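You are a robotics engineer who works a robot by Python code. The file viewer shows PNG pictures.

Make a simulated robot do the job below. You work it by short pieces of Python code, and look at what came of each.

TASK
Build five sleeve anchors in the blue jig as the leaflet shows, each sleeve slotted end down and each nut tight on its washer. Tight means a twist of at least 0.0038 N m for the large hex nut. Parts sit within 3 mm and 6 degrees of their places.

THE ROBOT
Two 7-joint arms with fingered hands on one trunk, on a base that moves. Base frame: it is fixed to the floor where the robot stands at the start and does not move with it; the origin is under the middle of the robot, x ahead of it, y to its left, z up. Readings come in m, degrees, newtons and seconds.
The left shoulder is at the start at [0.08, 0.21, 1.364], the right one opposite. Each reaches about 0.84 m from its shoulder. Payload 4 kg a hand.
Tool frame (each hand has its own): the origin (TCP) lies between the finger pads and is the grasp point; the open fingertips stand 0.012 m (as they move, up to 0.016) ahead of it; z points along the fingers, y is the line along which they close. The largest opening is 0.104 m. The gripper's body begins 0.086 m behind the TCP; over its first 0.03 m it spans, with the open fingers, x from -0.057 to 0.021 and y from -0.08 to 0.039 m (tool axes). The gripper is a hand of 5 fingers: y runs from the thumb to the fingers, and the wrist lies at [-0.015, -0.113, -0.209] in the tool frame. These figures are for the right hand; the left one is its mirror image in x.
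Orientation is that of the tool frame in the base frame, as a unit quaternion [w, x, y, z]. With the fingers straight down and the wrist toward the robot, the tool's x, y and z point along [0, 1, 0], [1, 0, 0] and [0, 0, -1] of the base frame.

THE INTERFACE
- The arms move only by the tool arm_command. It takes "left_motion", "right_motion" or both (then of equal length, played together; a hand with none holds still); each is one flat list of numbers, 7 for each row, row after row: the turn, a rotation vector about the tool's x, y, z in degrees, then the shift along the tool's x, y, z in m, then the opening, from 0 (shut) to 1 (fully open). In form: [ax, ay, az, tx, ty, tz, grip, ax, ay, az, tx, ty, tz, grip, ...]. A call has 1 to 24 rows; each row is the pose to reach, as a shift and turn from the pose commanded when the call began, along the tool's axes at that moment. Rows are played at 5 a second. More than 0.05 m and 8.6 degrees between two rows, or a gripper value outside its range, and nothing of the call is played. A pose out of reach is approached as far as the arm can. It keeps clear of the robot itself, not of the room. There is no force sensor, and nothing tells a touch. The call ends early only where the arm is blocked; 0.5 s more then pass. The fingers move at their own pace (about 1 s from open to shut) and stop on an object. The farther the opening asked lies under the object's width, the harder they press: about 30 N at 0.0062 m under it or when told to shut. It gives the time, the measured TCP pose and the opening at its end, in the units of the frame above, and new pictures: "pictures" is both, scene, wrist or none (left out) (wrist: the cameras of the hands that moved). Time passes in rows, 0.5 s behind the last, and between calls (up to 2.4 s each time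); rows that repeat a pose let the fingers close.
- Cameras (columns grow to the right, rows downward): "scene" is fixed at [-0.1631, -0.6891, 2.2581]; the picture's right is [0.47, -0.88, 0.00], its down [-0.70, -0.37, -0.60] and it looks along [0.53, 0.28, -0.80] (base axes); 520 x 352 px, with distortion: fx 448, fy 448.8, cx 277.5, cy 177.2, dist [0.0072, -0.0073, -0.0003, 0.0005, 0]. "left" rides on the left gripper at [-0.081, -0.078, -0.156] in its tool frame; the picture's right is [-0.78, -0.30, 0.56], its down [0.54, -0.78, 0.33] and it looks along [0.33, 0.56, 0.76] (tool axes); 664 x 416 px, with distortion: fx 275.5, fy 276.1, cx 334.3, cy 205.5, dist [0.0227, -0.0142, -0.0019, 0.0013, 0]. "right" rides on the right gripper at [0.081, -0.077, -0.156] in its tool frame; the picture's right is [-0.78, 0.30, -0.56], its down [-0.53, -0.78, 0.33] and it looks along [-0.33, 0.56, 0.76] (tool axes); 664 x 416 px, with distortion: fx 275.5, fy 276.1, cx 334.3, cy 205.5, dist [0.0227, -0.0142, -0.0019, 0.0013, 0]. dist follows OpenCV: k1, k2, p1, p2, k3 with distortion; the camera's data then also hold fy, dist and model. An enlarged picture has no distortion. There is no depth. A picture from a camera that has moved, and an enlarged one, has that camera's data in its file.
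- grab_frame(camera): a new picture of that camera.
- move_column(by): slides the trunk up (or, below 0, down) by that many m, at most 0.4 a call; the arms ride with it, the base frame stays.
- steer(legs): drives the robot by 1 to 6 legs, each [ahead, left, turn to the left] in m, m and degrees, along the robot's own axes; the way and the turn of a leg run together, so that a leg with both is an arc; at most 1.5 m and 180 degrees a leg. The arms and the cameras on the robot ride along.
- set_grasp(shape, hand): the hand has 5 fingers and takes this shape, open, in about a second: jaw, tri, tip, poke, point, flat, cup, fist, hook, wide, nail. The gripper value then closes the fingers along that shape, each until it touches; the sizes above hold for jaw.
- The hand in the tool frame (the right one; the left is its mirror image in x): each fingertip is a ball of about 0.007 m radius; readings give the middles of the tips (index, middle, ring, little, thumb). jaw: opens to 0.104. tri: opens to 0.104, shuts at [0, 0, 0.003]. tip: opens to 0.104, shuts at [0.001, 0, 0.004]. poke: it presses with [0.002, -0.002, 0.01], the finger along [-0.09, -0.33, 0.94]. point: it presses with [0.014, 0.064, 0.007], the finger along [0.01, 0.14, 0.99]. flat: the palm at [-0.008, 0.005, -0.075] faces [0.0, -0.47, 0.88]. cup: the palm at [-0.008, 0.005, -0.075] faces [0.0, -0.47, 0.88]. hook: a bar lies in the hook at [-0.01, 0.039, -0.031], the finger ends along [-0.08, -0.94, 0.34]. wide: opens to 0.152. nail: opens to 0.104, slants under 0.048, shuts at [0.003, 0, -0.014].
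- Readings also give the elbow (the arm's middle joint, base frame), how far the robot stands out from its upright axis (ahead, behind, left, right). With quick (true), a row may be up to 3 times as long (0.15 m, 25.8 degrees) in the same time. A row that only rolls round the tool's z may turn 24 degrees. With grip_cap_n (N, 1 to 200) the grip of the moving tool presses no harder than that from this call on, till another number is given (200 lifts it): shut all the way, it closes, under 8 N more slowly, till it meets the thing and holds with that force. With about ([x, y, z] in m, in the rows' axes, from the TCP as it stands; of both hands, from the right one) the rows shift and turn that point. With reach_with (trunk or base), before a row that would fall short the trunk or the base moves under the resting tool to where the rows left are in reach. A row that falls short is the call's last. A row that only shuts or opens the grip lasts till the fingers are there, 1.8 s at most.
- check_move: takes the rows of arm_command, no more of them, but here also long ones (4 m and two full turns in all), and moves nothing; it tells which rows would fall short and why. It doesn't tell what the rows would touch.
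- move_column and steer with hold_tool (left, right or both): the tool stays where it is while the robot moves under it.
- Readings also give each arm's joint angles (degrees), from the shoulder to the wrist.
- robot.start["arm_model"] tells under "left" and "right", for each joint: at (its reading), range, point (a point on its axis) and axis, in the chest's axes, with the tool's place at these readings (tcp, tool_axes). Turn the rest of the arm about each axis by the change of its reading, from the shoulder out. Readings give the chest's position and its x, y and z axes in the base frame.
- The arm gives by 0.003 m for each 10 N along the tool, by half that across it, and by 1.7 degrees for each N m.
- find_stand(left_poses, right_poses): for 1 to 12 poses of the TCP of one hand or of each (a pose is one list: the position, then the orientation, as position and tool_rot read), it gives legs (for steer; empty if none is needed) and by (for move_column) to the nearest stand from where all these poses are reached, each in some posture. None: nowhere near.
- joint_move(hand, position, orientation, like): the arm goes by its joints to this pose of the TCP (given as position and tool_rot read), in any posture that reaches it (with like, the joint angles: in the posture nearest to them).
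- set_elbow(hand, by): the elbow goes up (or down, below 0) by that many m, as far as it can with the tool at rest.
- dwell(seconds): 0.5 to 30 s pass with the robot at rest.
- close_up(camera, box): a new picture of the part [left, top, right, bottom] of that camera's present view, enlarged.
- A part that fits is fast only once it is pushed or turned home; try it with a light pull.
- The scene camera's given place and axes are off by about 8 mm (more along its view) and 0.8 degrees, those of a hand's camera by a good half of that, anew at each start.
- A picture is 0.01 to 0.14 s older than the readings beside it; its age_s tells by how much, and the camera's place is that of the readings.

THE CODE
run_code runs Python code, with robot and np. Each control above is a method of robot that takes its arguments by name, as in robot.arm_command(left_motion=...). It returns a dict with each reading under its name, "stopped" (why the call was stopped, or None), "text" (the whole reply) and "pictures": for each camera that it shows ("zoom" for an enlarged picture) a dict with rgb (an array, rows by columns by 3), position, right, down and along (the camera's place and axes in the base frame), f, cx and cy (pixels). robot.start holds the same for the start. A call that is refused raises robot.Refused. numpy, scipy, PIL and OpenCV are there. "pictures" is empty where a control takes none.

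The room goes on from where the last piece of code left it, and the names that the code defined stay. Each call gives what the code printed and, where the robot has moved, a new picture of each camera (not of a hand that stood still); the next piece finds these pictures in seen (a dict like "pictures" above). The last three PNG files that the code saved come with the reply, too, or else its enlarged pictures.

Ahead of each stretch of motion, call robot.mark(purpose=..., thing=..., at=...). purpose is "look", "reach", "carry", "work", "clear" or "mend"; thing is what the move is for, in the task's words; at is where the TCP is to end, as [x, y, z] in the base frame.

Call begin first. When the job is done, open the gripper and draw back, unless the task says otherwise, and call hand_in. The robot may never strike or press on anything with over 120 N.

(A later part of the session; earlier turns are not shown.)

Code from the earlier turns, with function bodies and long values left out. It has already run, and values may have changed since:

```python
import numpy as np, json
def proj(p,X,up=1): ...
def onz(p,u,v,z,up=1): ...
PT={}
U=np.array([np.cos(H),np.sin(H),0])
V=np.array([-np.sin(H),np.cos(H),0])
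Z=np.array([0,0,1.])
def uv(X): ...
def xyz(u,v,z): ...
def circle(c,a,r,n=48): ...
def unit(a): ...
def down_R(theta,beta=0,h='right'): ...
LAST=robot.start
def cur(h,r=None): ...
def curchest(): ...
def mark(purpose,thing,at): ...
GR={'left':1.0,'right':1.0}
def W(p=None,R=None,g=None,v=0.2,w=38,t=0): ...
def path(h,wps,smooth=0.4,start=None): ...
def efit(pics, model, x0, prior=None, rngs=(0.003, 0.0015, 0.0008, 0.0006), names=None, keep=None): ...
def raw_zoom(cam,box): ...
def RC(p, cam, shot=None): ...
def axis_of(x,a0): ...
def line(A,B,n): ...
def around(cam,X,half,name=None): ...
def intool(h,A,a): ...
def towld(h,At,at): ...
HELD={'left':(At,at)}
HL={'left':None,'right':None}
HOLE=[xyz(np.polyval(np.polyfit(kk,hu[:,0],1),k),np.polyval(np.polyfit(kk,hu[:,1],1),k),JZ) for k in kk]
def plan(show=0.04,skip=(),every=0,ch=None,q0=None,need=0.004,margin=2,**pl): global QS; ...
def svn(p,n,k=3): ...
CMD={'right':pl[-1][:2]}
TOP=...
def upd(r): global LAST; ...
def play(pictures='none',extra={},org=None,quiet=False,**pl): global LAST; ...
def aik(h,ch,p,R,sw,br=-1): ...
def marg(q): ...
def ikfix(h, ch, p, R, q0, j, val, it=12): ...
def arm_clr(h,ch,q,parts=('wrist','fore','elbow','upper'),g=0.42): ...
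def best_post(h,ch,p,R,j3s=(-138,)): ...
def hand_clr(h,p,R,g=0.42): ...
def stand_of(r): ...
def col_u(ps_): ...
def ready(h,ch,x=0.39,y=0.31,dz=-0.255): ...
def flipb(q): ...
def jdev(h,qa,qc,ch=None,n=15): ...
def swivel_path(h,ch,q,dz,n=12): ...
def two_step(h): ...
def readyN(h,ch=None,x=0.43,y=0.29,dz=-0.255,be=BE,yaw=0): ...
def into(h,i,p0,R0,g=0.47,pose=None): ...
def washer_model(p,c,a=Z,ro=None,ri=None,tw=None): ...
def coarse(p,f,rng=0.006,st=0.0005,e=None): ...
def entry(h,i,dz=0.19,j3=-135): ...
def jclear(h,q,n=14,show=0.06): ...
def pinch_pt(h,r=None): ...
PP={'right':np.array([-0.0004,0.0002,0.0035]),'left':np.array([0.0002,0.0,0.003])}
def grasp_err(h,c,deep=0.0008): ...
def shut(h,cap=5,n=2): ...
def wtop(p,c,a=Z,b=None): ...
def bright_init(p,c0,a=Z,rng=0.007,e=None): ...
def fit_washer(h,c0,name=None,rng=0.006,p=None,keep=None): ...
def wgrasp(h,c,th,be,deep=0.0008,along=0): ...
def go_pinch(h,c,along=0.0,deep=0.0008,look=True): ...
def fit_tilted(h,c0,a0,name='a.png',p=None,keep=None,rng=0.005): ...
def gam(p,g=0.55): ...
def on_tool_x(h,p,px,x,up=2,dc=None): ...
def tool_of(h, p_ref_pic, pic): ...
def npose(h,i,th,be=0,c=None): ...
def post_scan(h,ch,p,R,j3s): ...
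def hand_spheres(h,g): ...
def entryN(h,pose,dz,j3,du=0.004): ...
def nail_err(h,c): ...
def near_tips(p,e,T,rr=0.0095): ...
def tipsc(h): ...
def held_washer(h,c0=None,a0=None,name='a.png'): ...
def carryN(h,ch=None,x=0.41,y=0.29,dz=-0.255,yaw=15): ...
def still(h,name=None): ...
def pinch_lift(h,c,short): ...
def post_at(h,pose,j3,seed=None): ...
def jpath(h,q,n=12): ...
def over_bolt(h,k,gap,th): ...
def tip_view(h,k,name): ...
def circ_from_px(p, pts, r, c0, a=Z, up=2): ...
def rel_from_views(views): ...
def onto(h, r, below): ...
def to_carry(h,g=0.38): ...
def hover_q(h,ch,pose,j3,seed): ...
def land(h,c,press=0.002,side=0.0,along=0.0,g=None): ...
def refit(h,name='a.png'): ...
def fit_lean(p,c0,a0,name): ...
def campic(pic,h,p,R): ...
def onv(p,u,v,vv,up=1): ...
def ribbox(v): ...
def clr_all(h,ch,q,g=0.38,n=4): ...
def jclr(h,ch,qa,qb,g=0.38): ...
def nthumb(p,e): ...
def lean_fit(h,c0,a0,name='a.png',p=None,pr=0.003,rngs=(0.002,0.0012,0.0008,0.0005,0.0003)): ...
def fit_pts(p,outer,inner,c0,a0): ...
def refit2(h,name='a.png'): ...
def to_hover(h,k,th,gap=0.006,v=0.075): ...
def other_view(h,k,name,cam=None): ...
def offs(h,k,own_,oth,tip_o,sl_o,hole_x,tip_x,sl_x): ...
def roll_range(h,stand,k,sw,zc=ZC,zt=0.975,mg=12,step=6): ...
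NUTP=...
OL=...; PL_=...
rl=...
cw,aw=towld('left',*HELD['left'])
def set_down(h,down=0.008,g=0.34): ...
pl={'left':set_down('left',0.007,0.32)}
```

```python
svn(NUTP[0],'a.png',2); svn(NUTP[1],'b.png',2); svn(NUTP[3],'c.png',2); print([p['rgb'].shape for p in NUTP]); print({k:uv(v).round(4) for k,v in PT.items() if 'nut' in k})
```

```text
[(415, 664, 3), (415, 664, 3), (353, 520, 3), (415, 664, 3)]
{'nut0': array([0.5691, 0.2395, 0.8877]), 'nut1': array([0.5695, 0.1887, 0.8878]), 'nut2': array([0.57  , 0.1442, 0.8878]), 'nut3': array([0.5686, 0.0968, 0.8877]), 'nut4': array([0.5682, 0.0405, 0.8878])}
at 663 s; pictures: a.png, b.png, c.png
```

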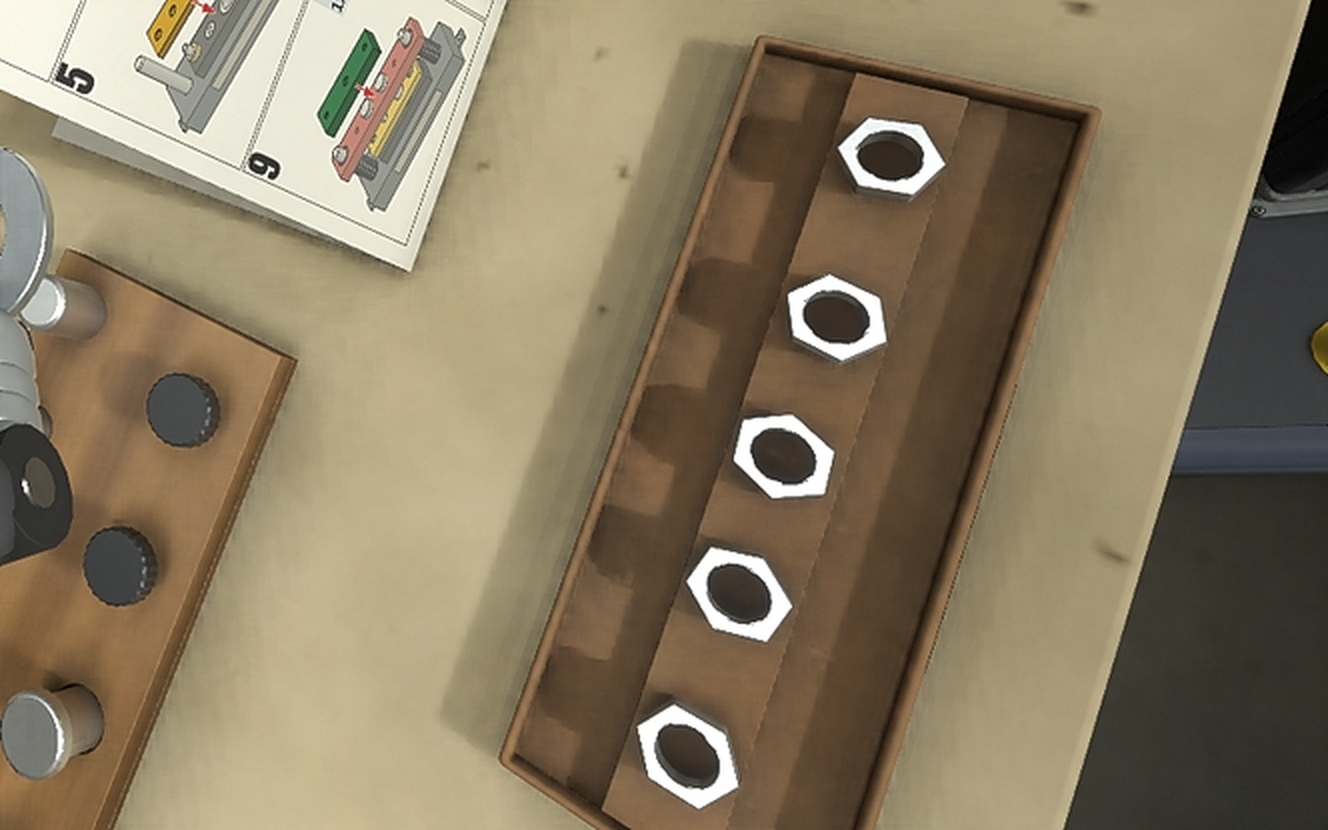

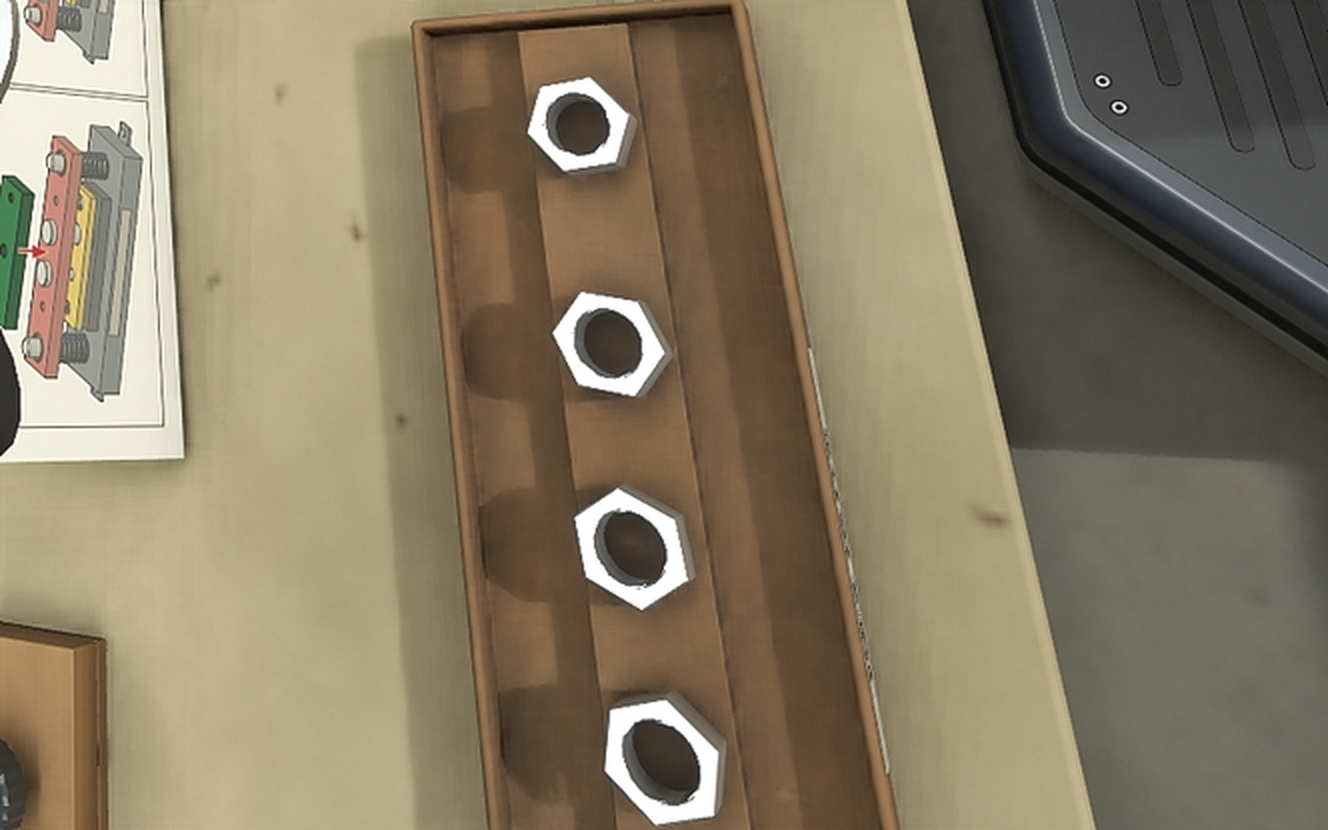

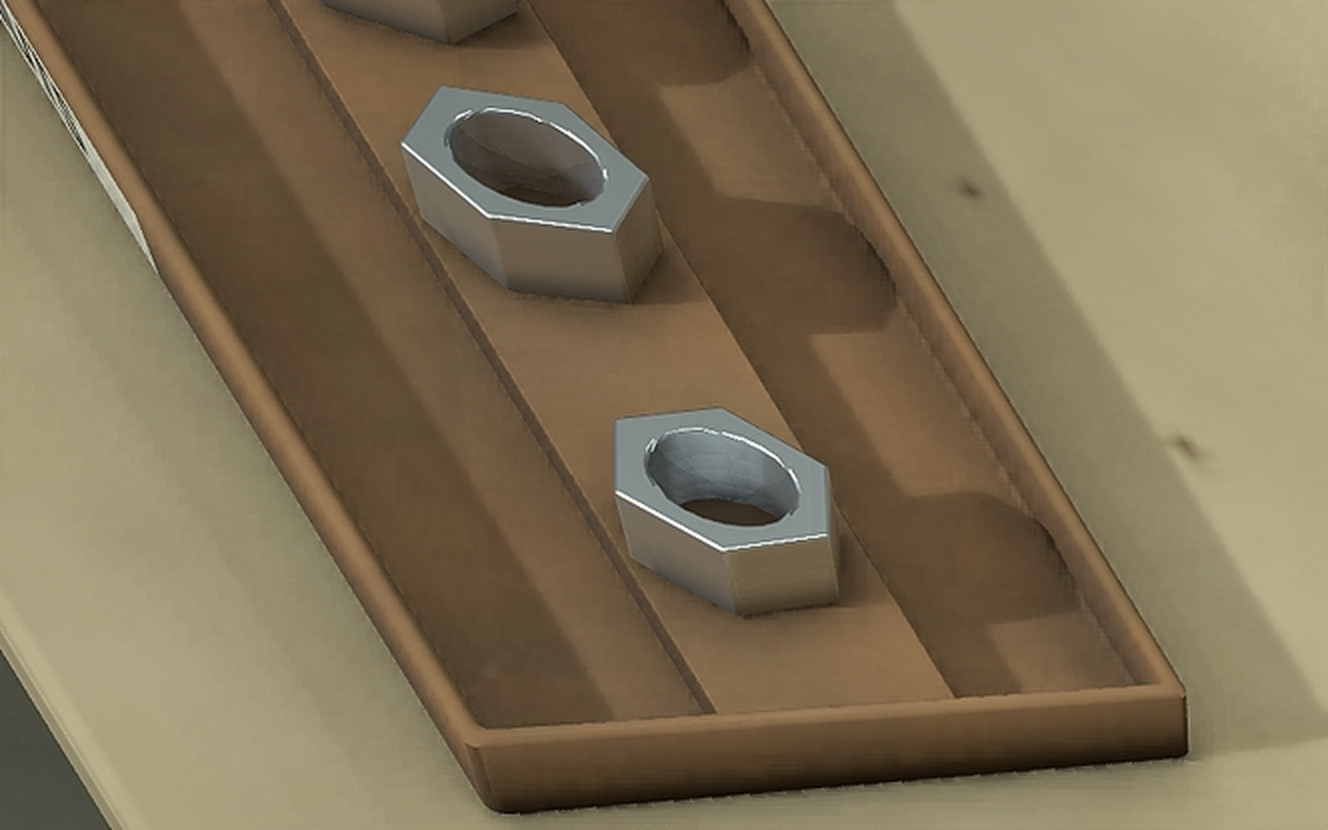

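```python
def hexv(c,phi,af,a=Z):
    # phi: direction of a flat's normal, from U toward V
    e1=unit(U-a*(U@a)); e2=np.cross(a,e1); t=np.radians(phi+30+60*np.arange(6))[:,None]; return c+af/np.sqrt(3)*(np.cos(t)*e1+np.sin(t)*e2)
def hex_px(p,pts,z,up=2):
    X=np.array([onz(p,*q,z,up) for q in pts]); c=X.mean(0); d=X-c; an=np.arctan2(d@V,d@U); phi=(np.degrees(np.angle(np.exp(6j*an).sum()))/6-30)%60
    return c,phi,np.linalg.norm(d,axis=1).mean()*np.sqrt(3),np.linalg.norm(d,axis=1).std()
PX={(3,4):[(616,421),(722,407),(829,467),(829,532),(724,548),(615,490)],(3,3):[(441,87),(562,102),(648,180),(612,230),(489,215),(402,146)],
(1,4):[(589,78),(629,117),(616,165),(566,171),(528,131),(540,85)],(1,3):[(582,292),(636,301),(666,352),(637,396),(582,386),(553,335)],(1,2):[(619,487),(675,518),(688,579),(642,609),(586,577),(574,517)],(1,1):[(664,695),(720,750),(715,816),(660,824),(604,770),(608,708)],
(0,4):[(868,118),(921,124),(946,163),(913,197),(861,189),(838,151)],(0,3):[(830,275),(876,298),(887,342),(843,362),(797,338),(788,296)],(0,2):[(744,419),(797,414),(834,454),(826,493),(776,499),(733,459)],(0,1):[(710,548),(763,557),(793,603),(767,641),(715,631),(686,585)],(0,0):[(673,705),(725,733),(738,785),(698,808),(646,776),(637,728)]}
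NT={}
for (j,i),pts in PX.items():
    c,phi,af,sd=hex_px(NUTP[j],pts,0.8877); NT.setdefault(i,[]).append((c,phi)); print(j,i,uv(c).round(4),round(phi,1),round(af*1000,2),round(sd*1000,2))
for t,b in [((615,490),(630,558)),((724,548),(738,616)),((829,532),(839,601)),((489,215),(508,287)),((612,230),(629,302))]:
    X=onz(NUTP[3],*t,0.8877,2); hs=np.arange(0.008,0.018,0.0001); e=[np.linalg.norm(proj(NUTP[3],X-hh*Z,2)[0]-b) for hh in hs]; print('height',round(hs[np.argmin(e)]*1000,1),round(min(e),1))
print([uv(onz(NUTP[3],*q,0.875,2)).round(4).tolist() for q in [(715,712),(955,695),(270,0),(530,0)]])
```

```text
3 4 [0.5718 0.042  0.8877] 38.2 23.09 0.15
3 3 [0.5717 0.098  0.8877] 21.1 23.13 0.24
1 4 [0.5679 0.0437 0.8877] 37.2 23.32 0.34
1 3 [0.5678 0.0997 0.8877] 22.5 23.15 0.14
1 2 [0.5694 0.1469 0.8877] 4.1 23.34 0.11
1 1 [0.5691 0.1914 0.8877] 48.3 23.63 0.21
0 4 [0.5685 0.0437 0.8877] 40.0 23.65 0.19
0 3 [0.5685 0.0996 0.8877] 22.4 22.84 0.33
0 2 [0.5697 0.1464 0.8877] 3.4 23.34 0.37
0 1 [0.5696 0.1913 0.8877] 49.6 23.5 0.2
0 0 [0.5692 0.2422 0.8877] 30.4 23.17 0.27
height 13.6 2.2
height 14.2 0.8
height 14.6 2.1
height 13.1 0.7
height 13.6 0.3
[[0.5567, 0.0124, 0.875], [0.5869, 0.0125, 0.875], [0.5562, 0.1377, 0.875], [0.5873, 0.141, 0.875]]
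at 663 s; pictures: none, as the robot has not moved
```

```python
AF=0.0236; NH=0.014; NB=0.0082; NZ=0.8877
NUT={i:(np.r_[np.mean([c for c,ph in v],axis=0)[:2],NZ],float(np.mean([ph for c,ph in v]))) for i,v in NT.items()}
print({i:(uv(c).round(4).tolist(),round(ph,1)) for i,(c,ph) in NUT.items()})
print(HL)
def nut_pose(h,c,th,down=0.006):
    R=down_R(th); return c-down*Z-R@PP[h],R
for h,i,th in (('right',4,38.5),('right',4,98.5),('right',3,82),('right',2,63.7),('left',0,-29.6),('left',0,-89.6)):
    p,R=nut_pose(h,NUT[i][0],th)
    for sw in (60,80):
        q,E,d=aik(h,curchest(),p,R,sw); print(h,i,th,sw,np.degrees(q).round(0),round(d,3),uv(E).round(2))
print(LAST['right_joint angles'],LAST['left_joint angles'])
```

```text
{4: ([0.5694, 0.0432, 0.8877], 38.5), 3: ([0.5693, 0.0991, 0.8877], 22.0), 2: ([0.5696, 0.1467, 0.8877], 3.7), 1: ([0.5693, 0.1914, 0.8877], 48.9), 0: ([0.5692, 0.2422, 0.8877], 30.4)}
{'left': None, 'right': None}
right 4 38.5 60 [ -6.  40. -95.  66.   8. -47.  65.] 0.504 [ 0.46 -0.32  1.2 ]
right 4 38.5 80 [ -10.   51. -109.   66.   14.  -45.   80.] 0.504 [ 0.5  -0.3   1.24]
right 4 98.5 60 [ -8.  44. -81.  49.  81. -40. -57.] 0.548 [ 0.47 -0.31  1.21]
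right 4 98.5 80 [  -8.   52. -100.   49.  100.  -32.  -57.] 0.548 [ 0.5  -0.31  1.24]
right 3 82 60 [-19.  45. -79.  44.  65. -31. -25.] 0.557 [ 0.47 -0.27  1.21]
right 3 82 80 [-19.  52. -97.  44.  79. -23. -20.] 0.557 [ 0.49 -0.26  1.24]
right 2 63.7 60 [-33.  47. -74.  36.  40. -28.  16.] 0.573 [ 0.45 -0.22  1.22]
right 2 63.7 80 [-33.  53. -94.  36.  50. -24.  26.] 0.573 [ 0.47 -0.21  1.25]
left 0 -29.6 60 [-70. -39.  71.  81.  72. -46. -59.] 0.459 [0.2  0.26 1.19]
left 0 -29.6 80 [ 103.   51. -119.   81.   84.  -33.  -55.] 0.459 [0.21 0.31 1.24]
left 0 -89.6 60 [  76.   43.  -84.   53.   83.  -81. -116.] 0.537 [0.32 0.28 1.21]
left 0 -89.6 80 [  75.   52. -101.   53.  101.  -72. -116.] 0.537 [0.33 0.31 1.24]
[87.9, 94.7, -104.8, 125.1, 78.3, -38.8, 11.1] [-3.2, 53.7, -87.8, 67.1, 53.4, -40.8, 16.8]
at 663 s; pictures: none, as the robot has not moved
```

```python
pL,RL=nut_pose('left',NUT[0][0],-89.6); pR,RR=nut_pose('right',NUT[4][0],38.5)
p0,R0=CMD['left']; p1,R1=cur('right')
pl={'left':path('left',[W(p0+0.05*Z+0.04*V,v=0.2),W(pL+0.13*Z-0.12*V,RL,v=0.3),W(pL+0.075*Z,v=0.25)],start=(p0,R0,GR['left'])),
    'right':path('right',[W(t=0.3),W(np.r_[(0.35*p1+0.65*pR)[:2],1.09],RR,v=0.24),W(pR+0.05*Z,v=0.2)])}
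if plan(**pl,every=4):
    mark('reach','nut',pR); r=play(**pl,org={'left':CMD['left']})
    try: r=upd(robot.set_grasp(shape='tip',hand='both'))
    except robot.Refused as e:
        print('refused',e); upd(robot.set_grasp(shape='tip',hand='right'))
    for h in ('left','right'):
        print(h,LAST[h+'_shape'],LAST[h+'_grip_width'],LAST[h+'_fingertips'])
        if LAST[h+'_shape']=='tip': GR[h]=1.0
```

```text
left 14 rows; end q [  77.   61. -104.   62.  107.  -74. -110.] miss 0.0 limit margin 29.0 (j1 row 11) max step 16.0
[[  -1.   54.  -88.   69.   54.  -42.   17.]
 [  34.   57. -100.   93.   67.  -47.   -8.]
 [  71.   62. -108.   92.   97.  -59.  -70.]
 [  77.   61. -105.   65.  107.  -73. -108.]]
right 15 rows; end q [ -9.  48. -98.  69.  15. -50.  68.] miss 0.0 limit margin 19.0 (j1 row 0) max step 12.0
[[  88.   94. -105.  124.   79.  -39.   11.]
 [  65.   80. -108.  127.   48.  -51.   41.]
 [  26.   62. -106.  110.   28.  -64.   58.]
 [  -0.   50. -101.   79.   16.  -54.   66.]]
clearance: [('left hand b2', 33, 0), ('left hand b1', 38, 0)]
15 rows: every row is in reach
Traceback (most recent call last):
  File "code340", line 6, in <module>
    mark('reach','nut',pR); r=play(**pl,org={'left':CMD['left']})
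                              ~~~~^^^^^^^^^^^^^^^^^^^^^^^^^^^^^^^
  File "code149", line 21, in play
    r=robot.arm_command(pictures=pictures if b==n else 'none',**extra,**{h+'_motion':rows_of(*org[h],v[a:b]) for h,v in pl.items()})
Refused: row 5 steps farther than a row can; nothing moved
at 663 s; pictures: scene
```

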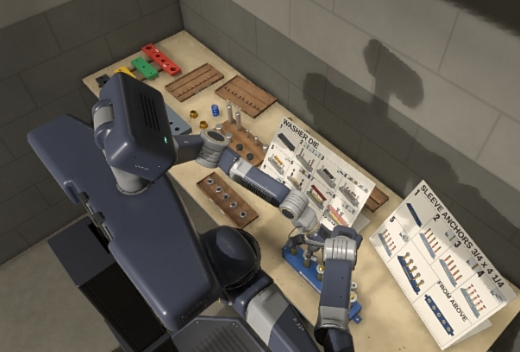

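```python
pl={'left':path('left',[W(p0+0.05*Z+0.04*V,v=0.2),W(pL+0.13*Z-0.12*V,RL,v=0.24),W(pL+0.075*Z,v=0.22)],start=(p0,R0,GR['left'])),
    'right':path('right',[W(t=0.5),W(np.r_[(0.35*p1+0.65*pR)[:2],1.09],RR,v=0.22),W(pR+0.05*Z,v=0.2)])}
if plan(**pl):
    mark('reach','nut',pR); r=play(**pl,org={'left':CMD['left']})
    try: r=upd(robot.set_grasp(shape='tip',hand='both'))
    except robot.Refused as e:
        print('refused',e); upd(robot.set_grasp(shape='tip',hand='right'))
    for h in ('left','right'):
        print(h,LAST[h+'_shape'],LAST[h+'_grip_width'],LAST[h+'_fingertips'])
        if LAST[h+'_shape']=='tip': GR[h]=1.0
```

```text
left 16 rows; end q [  77.   61. -104.   62.  107.  -74. -110.] miss 0.0 limit margin 29.0 (j1 row 13) max step 13.0
right 17 rows; end q [ -9.  48. -98.  69.  15. -50.  68.] miss 0.0 limit margin 19.0 (j1 row 1) max step 11.0
clearance: [('left hand b2', 33, 0), ('left hand b1', 38, 0)]
17 rows: every row is in reach
left at [0.5699 0.2418 0.9582] off mm [ 0.9 -0.4 -1.5] raw off [ 1.6 -0.6 -0.5] deg 0.21 w 0.0325 q [77.4, 60.7, -103.9, 63.3, 106.2, -74.1, -109.2] elbow [0.302 0.343 1.286]
right at [0.5726 0.0422 0.9309] off mm [ 3.  -0.8 -0.3] raw off [ 3.5 -1.1  1.1] deg 0.09 w 0.0358 q [-7.6, 48.4, -98.9, 70.0, 14.8, -50.5, 68.4] elbow [ 0.491 -0.329  1.229]
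refused no such shape or hand
left nail 0.0325 [[-0.0017, 0.022, -0.0141], [0.0093, -0.0041, -0.048], [0.025, -0.0065, -0.0559], [0.0361, -0.0081, -0.0624], [-0.0028, -0.0248, -0.0147]]
right tip 0.0911 [[-0.0001, 0.0583, 0.0023], [-0.0091, -0.0037, -0.0473], [-0.0249, -0.0074, -0.0567], [-0.0374, -0.0083, -0.062], [0.001, -0.0591, 0.002]]
at 668 s; pictures: scene, right, left
```

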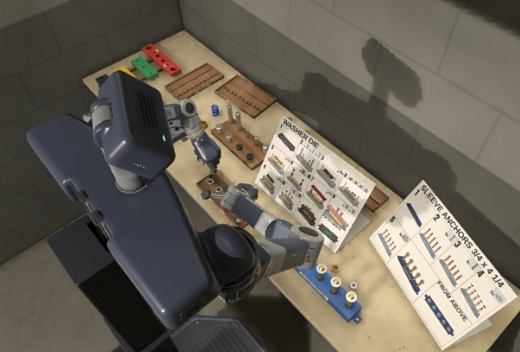

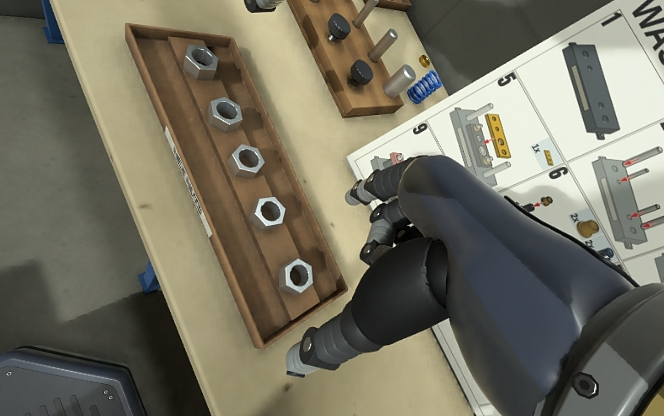

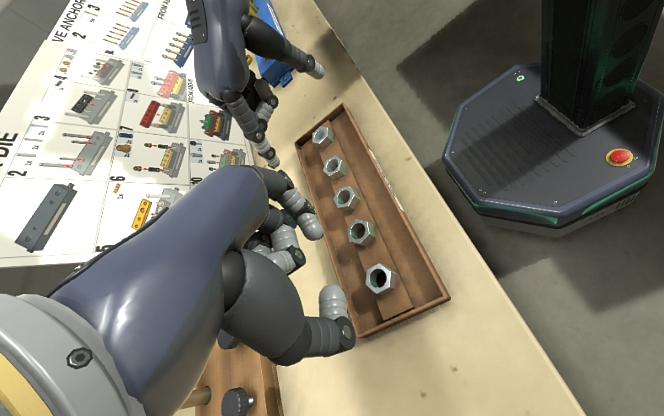

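```python
def nut_model(p,c,a,phi,af=None,nb=None,nh=None,bottom=True):
    af=af or AF; nb=nb or NB; nh=nh or NH; Vt=hexv(c,phi,af,a); out=[]; o=np.array(p['position'])
    for i in range(6):
        A,B=Vt[i],Vt[(i+1)%6]; out.append(line(A+0.12*(B-A),B+0.12*(A-B),8))
        n=unit((A+B)/2-c)
        if bottom and n@unit(o-(A+B)/2)>0.12: out.append(line(A+0.12*(B-A),B+0.12*(A-B),8)-nh*a)
    out.append(circle(c,a,nb,32)); return out
def ball_mask(h,p,e,rr=0.0088):
    T=tipsc(h); R=cur(h)[1]
    S=np.array([T[4]+t*(R@np.array([0,-0.010,-0.023])) for t in np.linspace(0,1.5,7)]+[T[0]+t*(R@np.array([0,0.007,-0.0125])) for t in np.linspace(0,2.5,7)])
    return ~(np.linalg.norm(e[:,None]-proj(p,S)[None],axis=2)<rr*p['f']/((T[4]-p['position'])@p['along'])).any(1)
def fit_nut(h,c0,phi0,a0=Z,name='a.png',p=None,free=False,tilt=False,rng=0.005,cam=None,rngs=(0.0012,0.0008,0.0005,0.0003),pr=0.004):
    cam=cam or h; p=p or RC(around(cam,[c0,c0-NH*Z],0.022),cam)
    if rng: c0=c0+coarse(p,nut_model(p,c0,a0,phi0,bottom=False),rng,0.0005,(p['right'],p['down']))
    vis=None
    def m(x,p,k):
        a=axis_of(x[4:6]*20,a0); c=c0+x[:3]; phi=phi0+np.degrees(x[3]*50); af=AF+x[6]; nh=NH+x[8]; Vt=hexv(c,phi,af,a); out=[]
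        for i in range(6):
            A,B=Vt[i],Vt[(i+1)%6]; L=line(A+0.12*(B-A),B+0.12*(A-B),8); out.append(L)
            if VIS[i]: out.append(L-nh*a)
        out.append(circle(c,a,NB+x[7],32)); return out
    V0=hexv(c0,phi0,AF,a0); M0=(V0+np.roll(V0,-1,0))/2; VIS=[unit(M-c0)@unit(p['position']-M)>0.15 for M in M0]
    sg=np.array([pr,pr,pr,0.004,*([0.004]*2 if tilt else [1e-5]*2),*([0.0004,0.0004,0.001] if free else [1e-6]*3)])
    x,info,sd=efit([p],m,np.zeros(9),prior=lambda x:x/sg,rngs=rngs,names=[name],keep=lambda p,e,n,k:ball_mask(h,p,e))
    c=c0+x[:3]; a=axis_of(x[4:6]*20,a0); phi=phi0+np.degrees(x[3]*50)
    print('nut top',uv(c).round(4),'phi',round(phi,1),'tilt',np.degrees(uv(a)[:2]).round(1),info,'in tool',(intool(h,c,a)[0]*1000).round(1),*(['af,bore,h',((np.array([AF,NB,NH])+x[6:])*1000).round(2)] if free else []))
    return c,phi,a
h='right'; cN,phN,aN=fit_nut(h,NUT[4][0],38.5,name='a.png'); fit_nut(h,cN,phN,name='b.png',free=True,rng=0)
for i in (3,2): fit_nut(h,NUT[i][0],NUT[i][1],name=None,free=True)
```

```text
nut top [0.5704 0.0417 0.8866] phi 37.9 tilt [-0. -0.] ['67/97'] in tool [-0.1 -2.1 43.5]
nut top [0.5709 0.0416 0.886 ] phi 38.0 tilt [0. 0.] ['78/97'] in tool [-0.5 -1.8 44.1] af,bore,h [23.3   8.47 14.75]
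nut top [0.5703 0.0981 0.8868] phi 20.8 tilt [-0. -0.] ['74/105'] in tool [44.1 32.8 43.4] af,bore,h [23.43  8.45 13.51]
nut top [0.5712 0.1455 0.8878] phi 3.9 tilt [ 0. -0.] ['74/97'] in tool [80.6 63.  42.5] af,bore,h [23.51  8.34 13.19]
at 668 s; pictures: a.png, b.png
```

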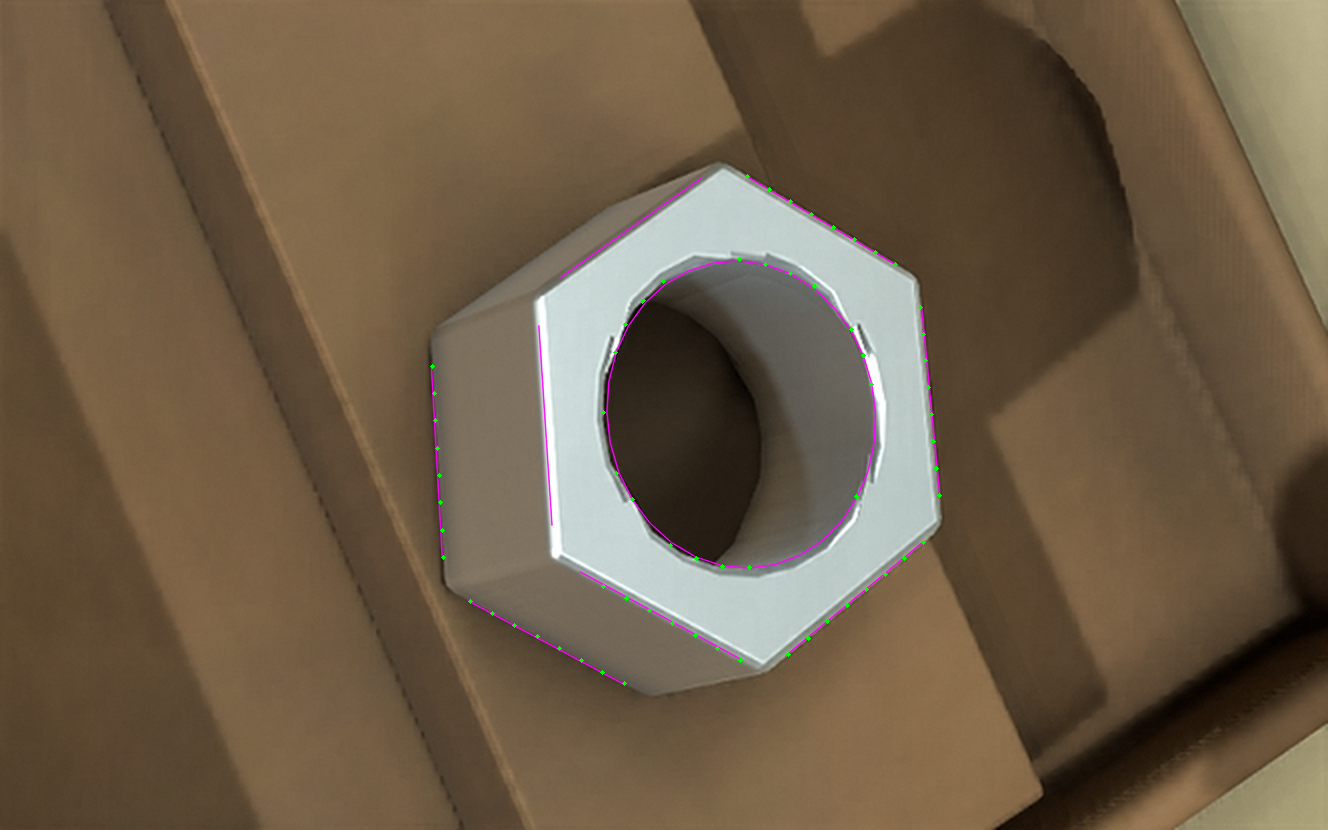

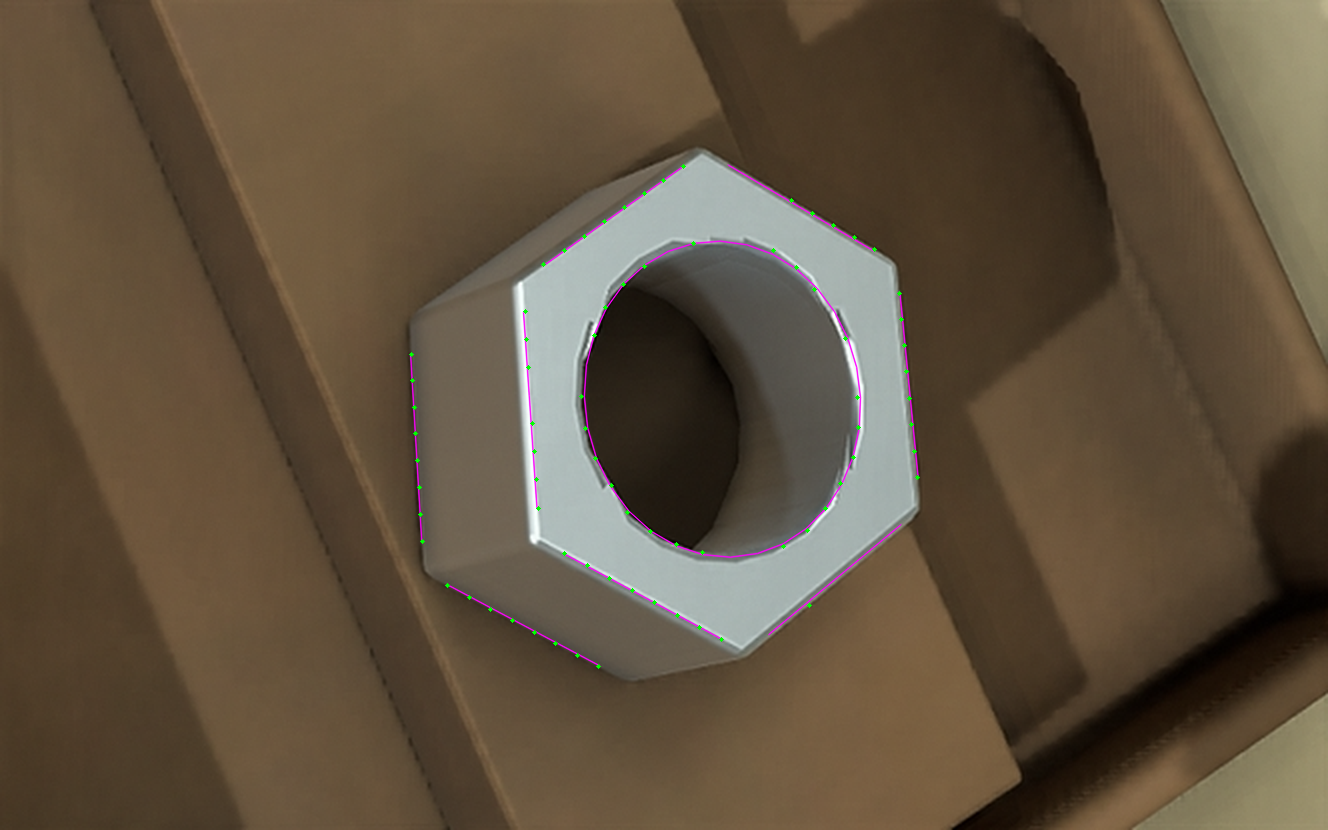

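```python
NB=0.0084; GD=0.0055
h='right'; p,R=CMD[h]; pc_,Rc_=cur(h); cN=xyz(0.5705,0.0417,0.8866)
d=cN-GD*Z-(pc_+Rc_@PP[h]); print((uv(d)*1000).round(1))
pl=path(h,[W(p+d*[1,1,0]+(d[2]+0.018)*Z,g=0.37,v=0.06),W(p+d,v=0.04)],start=(p,R,1.0),smooth=0.3)
if plan(**{h:pl},skip=('nuttray',)):
    mark('reach','nut',pl[-1][0]); r=play(**{h:pl},org=CMD); print(r['right_fingertips'])
    cN,phN,aN=fit_nut(h,cN,38.0,rng=0.003); T=tipsc(h); R_=cur(h)[1]
    for j in (0,4): print(j,(R_.T@(T[j]-cN)*1000).round(1))
```

```text
[ -1.4  -1.5 -49.5]
right 7 rows; end q [-12.  44. -99.  60.  11. -43.  71.] miss 0.0 limit margin 48.0 (j3 row 3) max step 2.0
clearance: [('right hand table', 10, 6)]
7 rows: every row is in reach
right at [0.571  0.0409 0.8822] off mm [ 2.9 -0.6  0.5] raw off [ 2.  -0.2  0.7] deg 0.14 w 0.0366 q [-11.5, 43.9, -97.7, 59.8, 10.5, -43.4, 70.4] elbow [ 0.479 -0.318  1.216]
[[0.0008, 0.0239, 0.0036], [-0.0084, -0.0039, -0.0477], [-0.0249, -0.0074, -0.0567], [-0.036, -0.0073, -0.0623], [0.0, -0.0269, 0.0026]]
nut top [0.5709 0.0403 0.8876] phi 38.4 tilt [0. 0.] ['74/97'] in tool [-0.4 -0.5 -5.4]
0 [ 0.7 24.9  5.7]
4 [ -0.1 -25.9   4.7]
at 670 s; pictures: scene, right, a.png
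```

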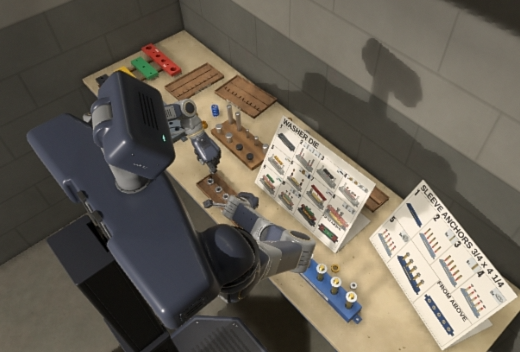

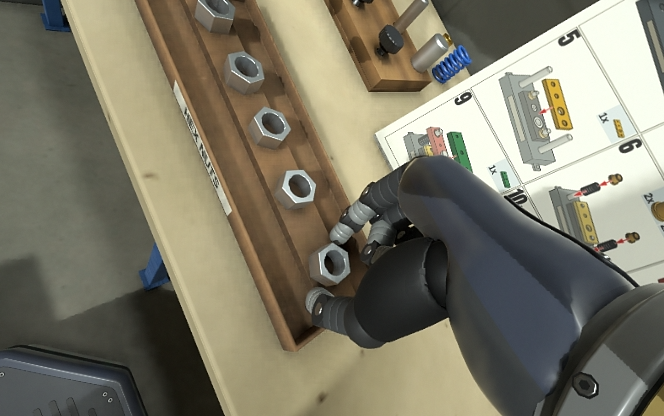

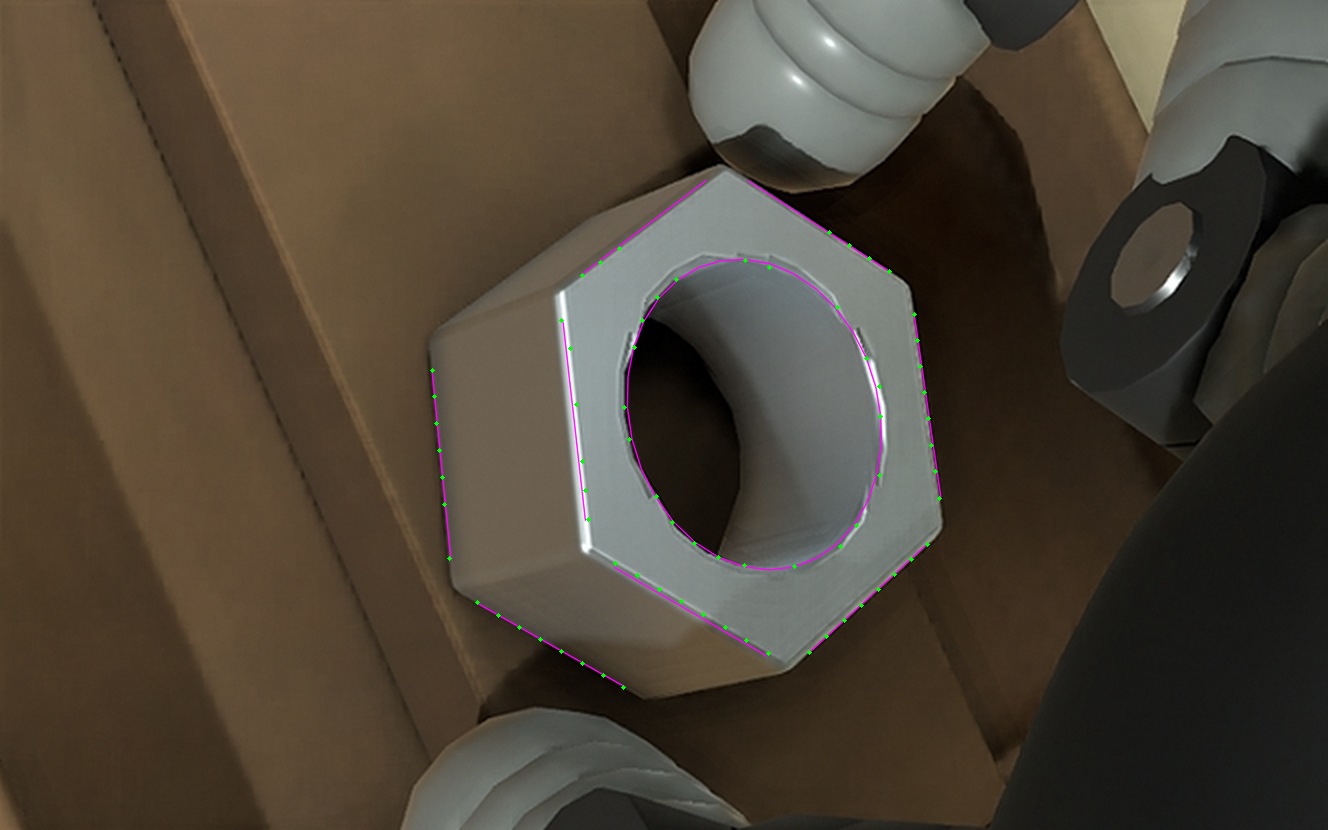

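```python
h='right'; r=shut(h,5); print(r['right_fingertips']); c1,ph1,a1=fit_nut(h,cN,38.4,rng=0.002,name='b.png',tilt=True)
if 0.017<r['right_grip_width']<0.026:
    p,R=CMD[h]; pl=path(h,[W(p+0.02*Z,v=0.04)],start=(p,R,0.0),smooth=0.3); mark('carry','nut',pl[-1][0]); r=play(**{h:pl},org=CMD); print(r['right_fingertips'])
    c2,ph2,a2=fit_nut(h,c1+0.02*Z,ph1,a1,rng=0.002,tilt=True)
```

```text
right at [0.5718 0.042  0.8823] off mm [3.6 0.5 0.6] raw off [4.  0.1 1.9] deg 0.06 w 0.0225 q [-11.4, 43.9, -97.7, 60.1, 10.4, -43.5, 70.5] elbow [ 0.475 -0.317  1.211]
[[-0.0002, 0.0182, 0.0038], [-0.0084, -0.0039, -0.0477], [-0.0249, -0.0074, -0.0567], [-0.036, -0.0073, -0.0623], [0.0007, -0.0227, 0.0028]]
nut top [0.5715 0.0405 0.8865] phi 37.1 tilt [0.8 2.5] ['52/97'] in tool [-1.1 -1.1 -4.3]
right at [0.5713 0.0428 0.9009] off mm [ 3.1  1.3 -0.8] raw off [3.3 0.3 0. ] deg 0.14 w 0.0217 q [-9.8, 45.7, -98.6, 64.2, 12.3, -46.3, 69.7] elbow [ 0.483 -0.322  1.223]
[[0.0012, 0.0143, 0.0044], [-0.0079, -0.0028, -0.0568], [-0.0261, -0.0061, -0.0625], [-0.0358, -0.006, -0.0692], [0.001, -0.0201, 0.0031]]
nut top [0.5711 0.0423 0.9047] phi 40.9 tilt [0.5 3.3] ['51/97'] in tool [-0.3 -0.5 -3.9]
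at 673 s; pictures: scene, right, b.png, a.png
```

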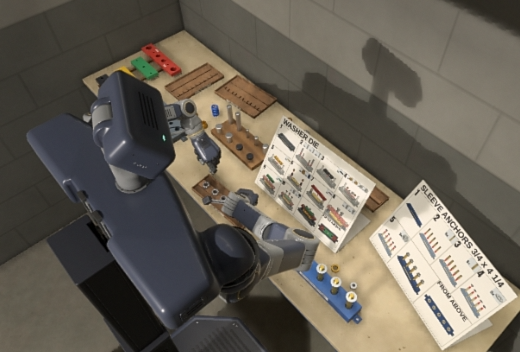

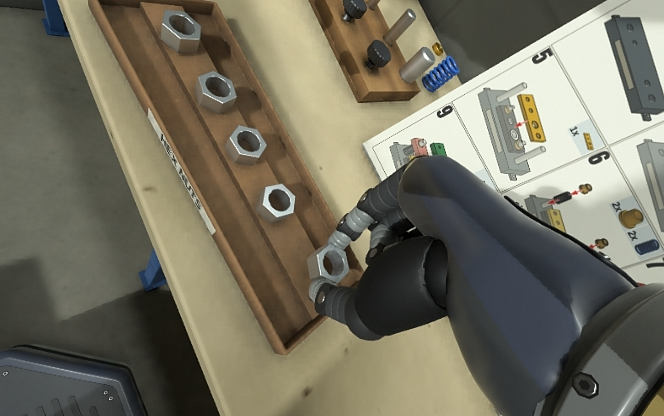

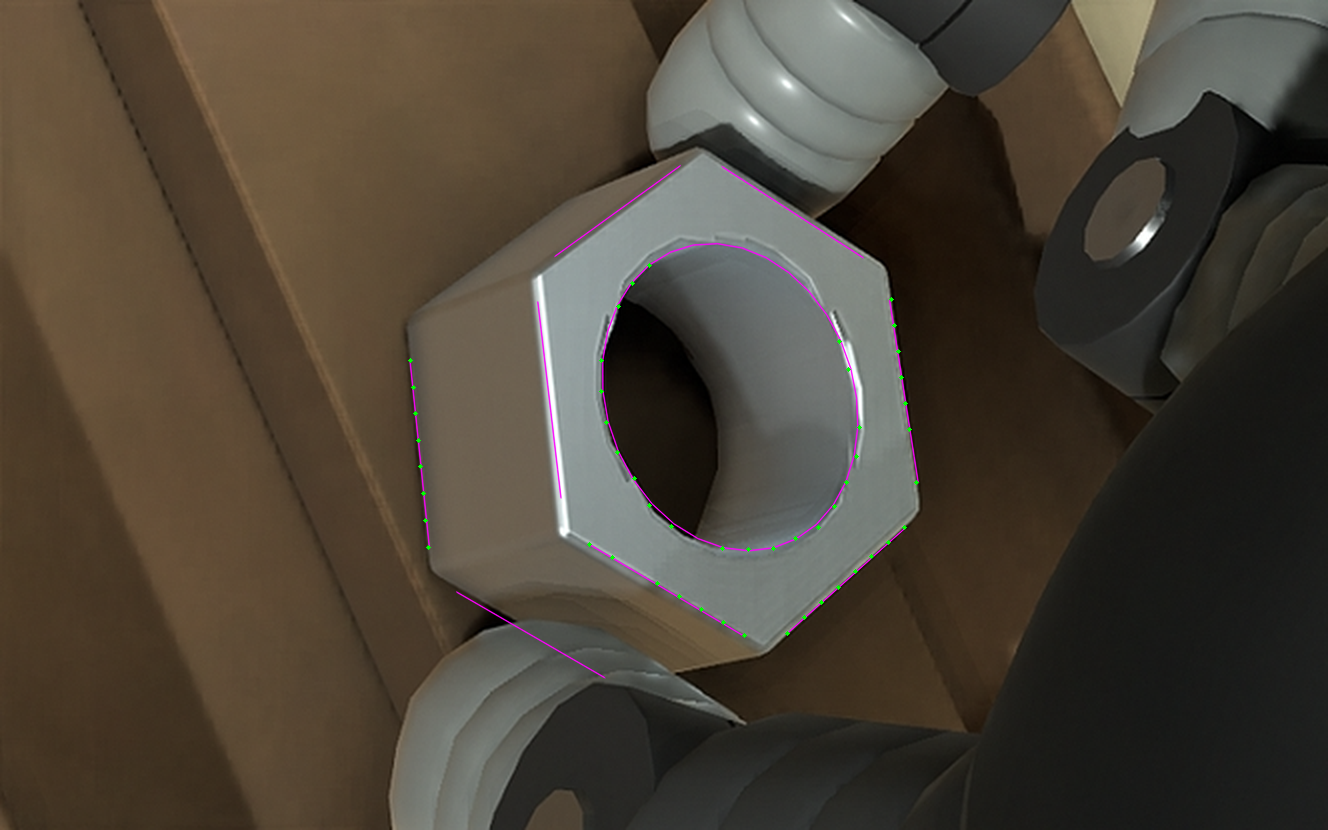

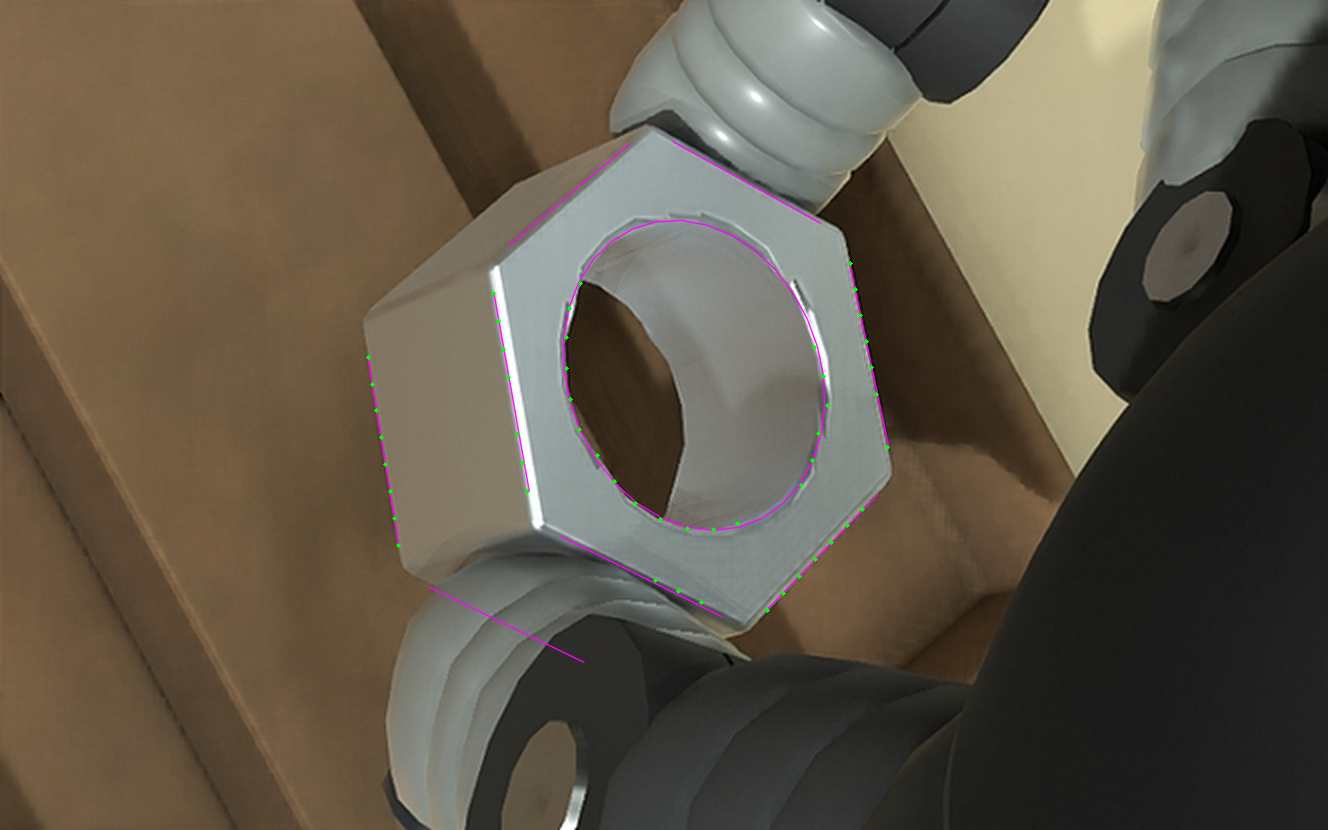

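```python
def ball_mask(h,p,e,rr=0.0095):
    T=tipsc(h); R=cur(h)[1]
    S=np.array([T[4]+t*(R@np.array([0,-0.010,-0.023])) for t in np.linspace(0,1.5,7)])
    return ~(np.linalg.norm(e[:,None]-proj(p,S)[None],axis=2)<rr*p['f']/((T[4]-p['position'])@p['along'])).any(1)
def nut_curves(o,c,a,phi,VIS):
    Vo=hexv(c-0.0002*a,phi,0.0238,a); Vi=hexv(c,phi,0.0235,a); out=[]
    for i in range(6):
        Vt=Vi if VIS[i] else Vo; A,B=Vt[i],Vt[(i+1)%6]; out.append(line(A+0.1*(B-A),B+0.1*(A-B),10))
        if VIS[i]:
            A,B=Vo[i],Vo[(i+1)%6]; out.append(line(A+0.1*(B-A),B+0.1*(A-B),10)-(NH-0.0003)*a)
        if VIS[i]!=VIS[i-1]: out.append(line(Vo[i]-0.0015*a,Vo[i]-0.012*a,8))
    out.append(circle(c,a,NB,28)); return out
def fit_nut(h,c0,phi0,a0=Z,name='a.png',p=None,tilt=False,rng=0.005,cam=None,rngs=(0.0012,0.0008,0.0005,0.0003),pr=0.004,quiet=False):
    cam=cam or h; p=p or RC(around(cam,[c0,c0-NH*Z],0.022),cam); o=np.array(p['position'])
    if rng: c0=c0+coarse(p,nut_model(p,c0,a0,phi0,bottom=False),rng,0.0004,(p['right'],p['down']))
    V0=hexv(c0,phi0,AF,a0); M0=(V0+np.roll(V0,-1,0))/2; VIS=[unit(M-c0)@unit(o-M)>0.03 for M in M0]
    m=lambda x,p,k: nut_curves(o,c0+x[:3],axis_of(x[4:6]*20,a0),phi0+np.degrees(x[3]*50),VIS)
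    sg=np.array([pr,pr,pr,0.004,*([0.004]*2 if tilt else [1e-5]*2)])
    x,info,sd=efit([p],m,np.zeros(6),prior=lambda x:x/sg,rngs=rngs,names=[name],keep=lambda p,e,n,k:ball_mask(h,p,e))
    c=c0+x[:3]; a=axis_of(x[4:6]*20,a0); phi=phi0+np.degrees(x[3]*50); At,at=intool(h,c,a)
    if not quiet: print('nut top',uv(c).round(4),'phi',round(phi,1),'tilt',np.degrees(uv(a)[:2]).round(1),info,'in tool',(At*1000).round(1),np.degrees(at[:2]).round(1))
    return c,phi,a
c2,ph2,a2=fit_nut(h,c2,ph2,a2,rng=0.001,tilt=True); c2,ph2,a2=fit_nut(h,c2,ph2,a2,rng=0,tilt=True,name='b.png')
```

```text
nut top [0.5712 0.0422 0.905 ] phi 42.0 tilt [1.2 0.3] ['93/135'] in tool [-0.4 -0.5 -4.1] [-0.6  1.1]
nut top [0.5711 0.0422 0.905 ] phi 42.0 tilt [1.2 0.3] ['89/135'] in tool [-0.4 -0.5 -4.1] [-0.7  1.1]
at 673 s; pictures: a.png, b.png
```

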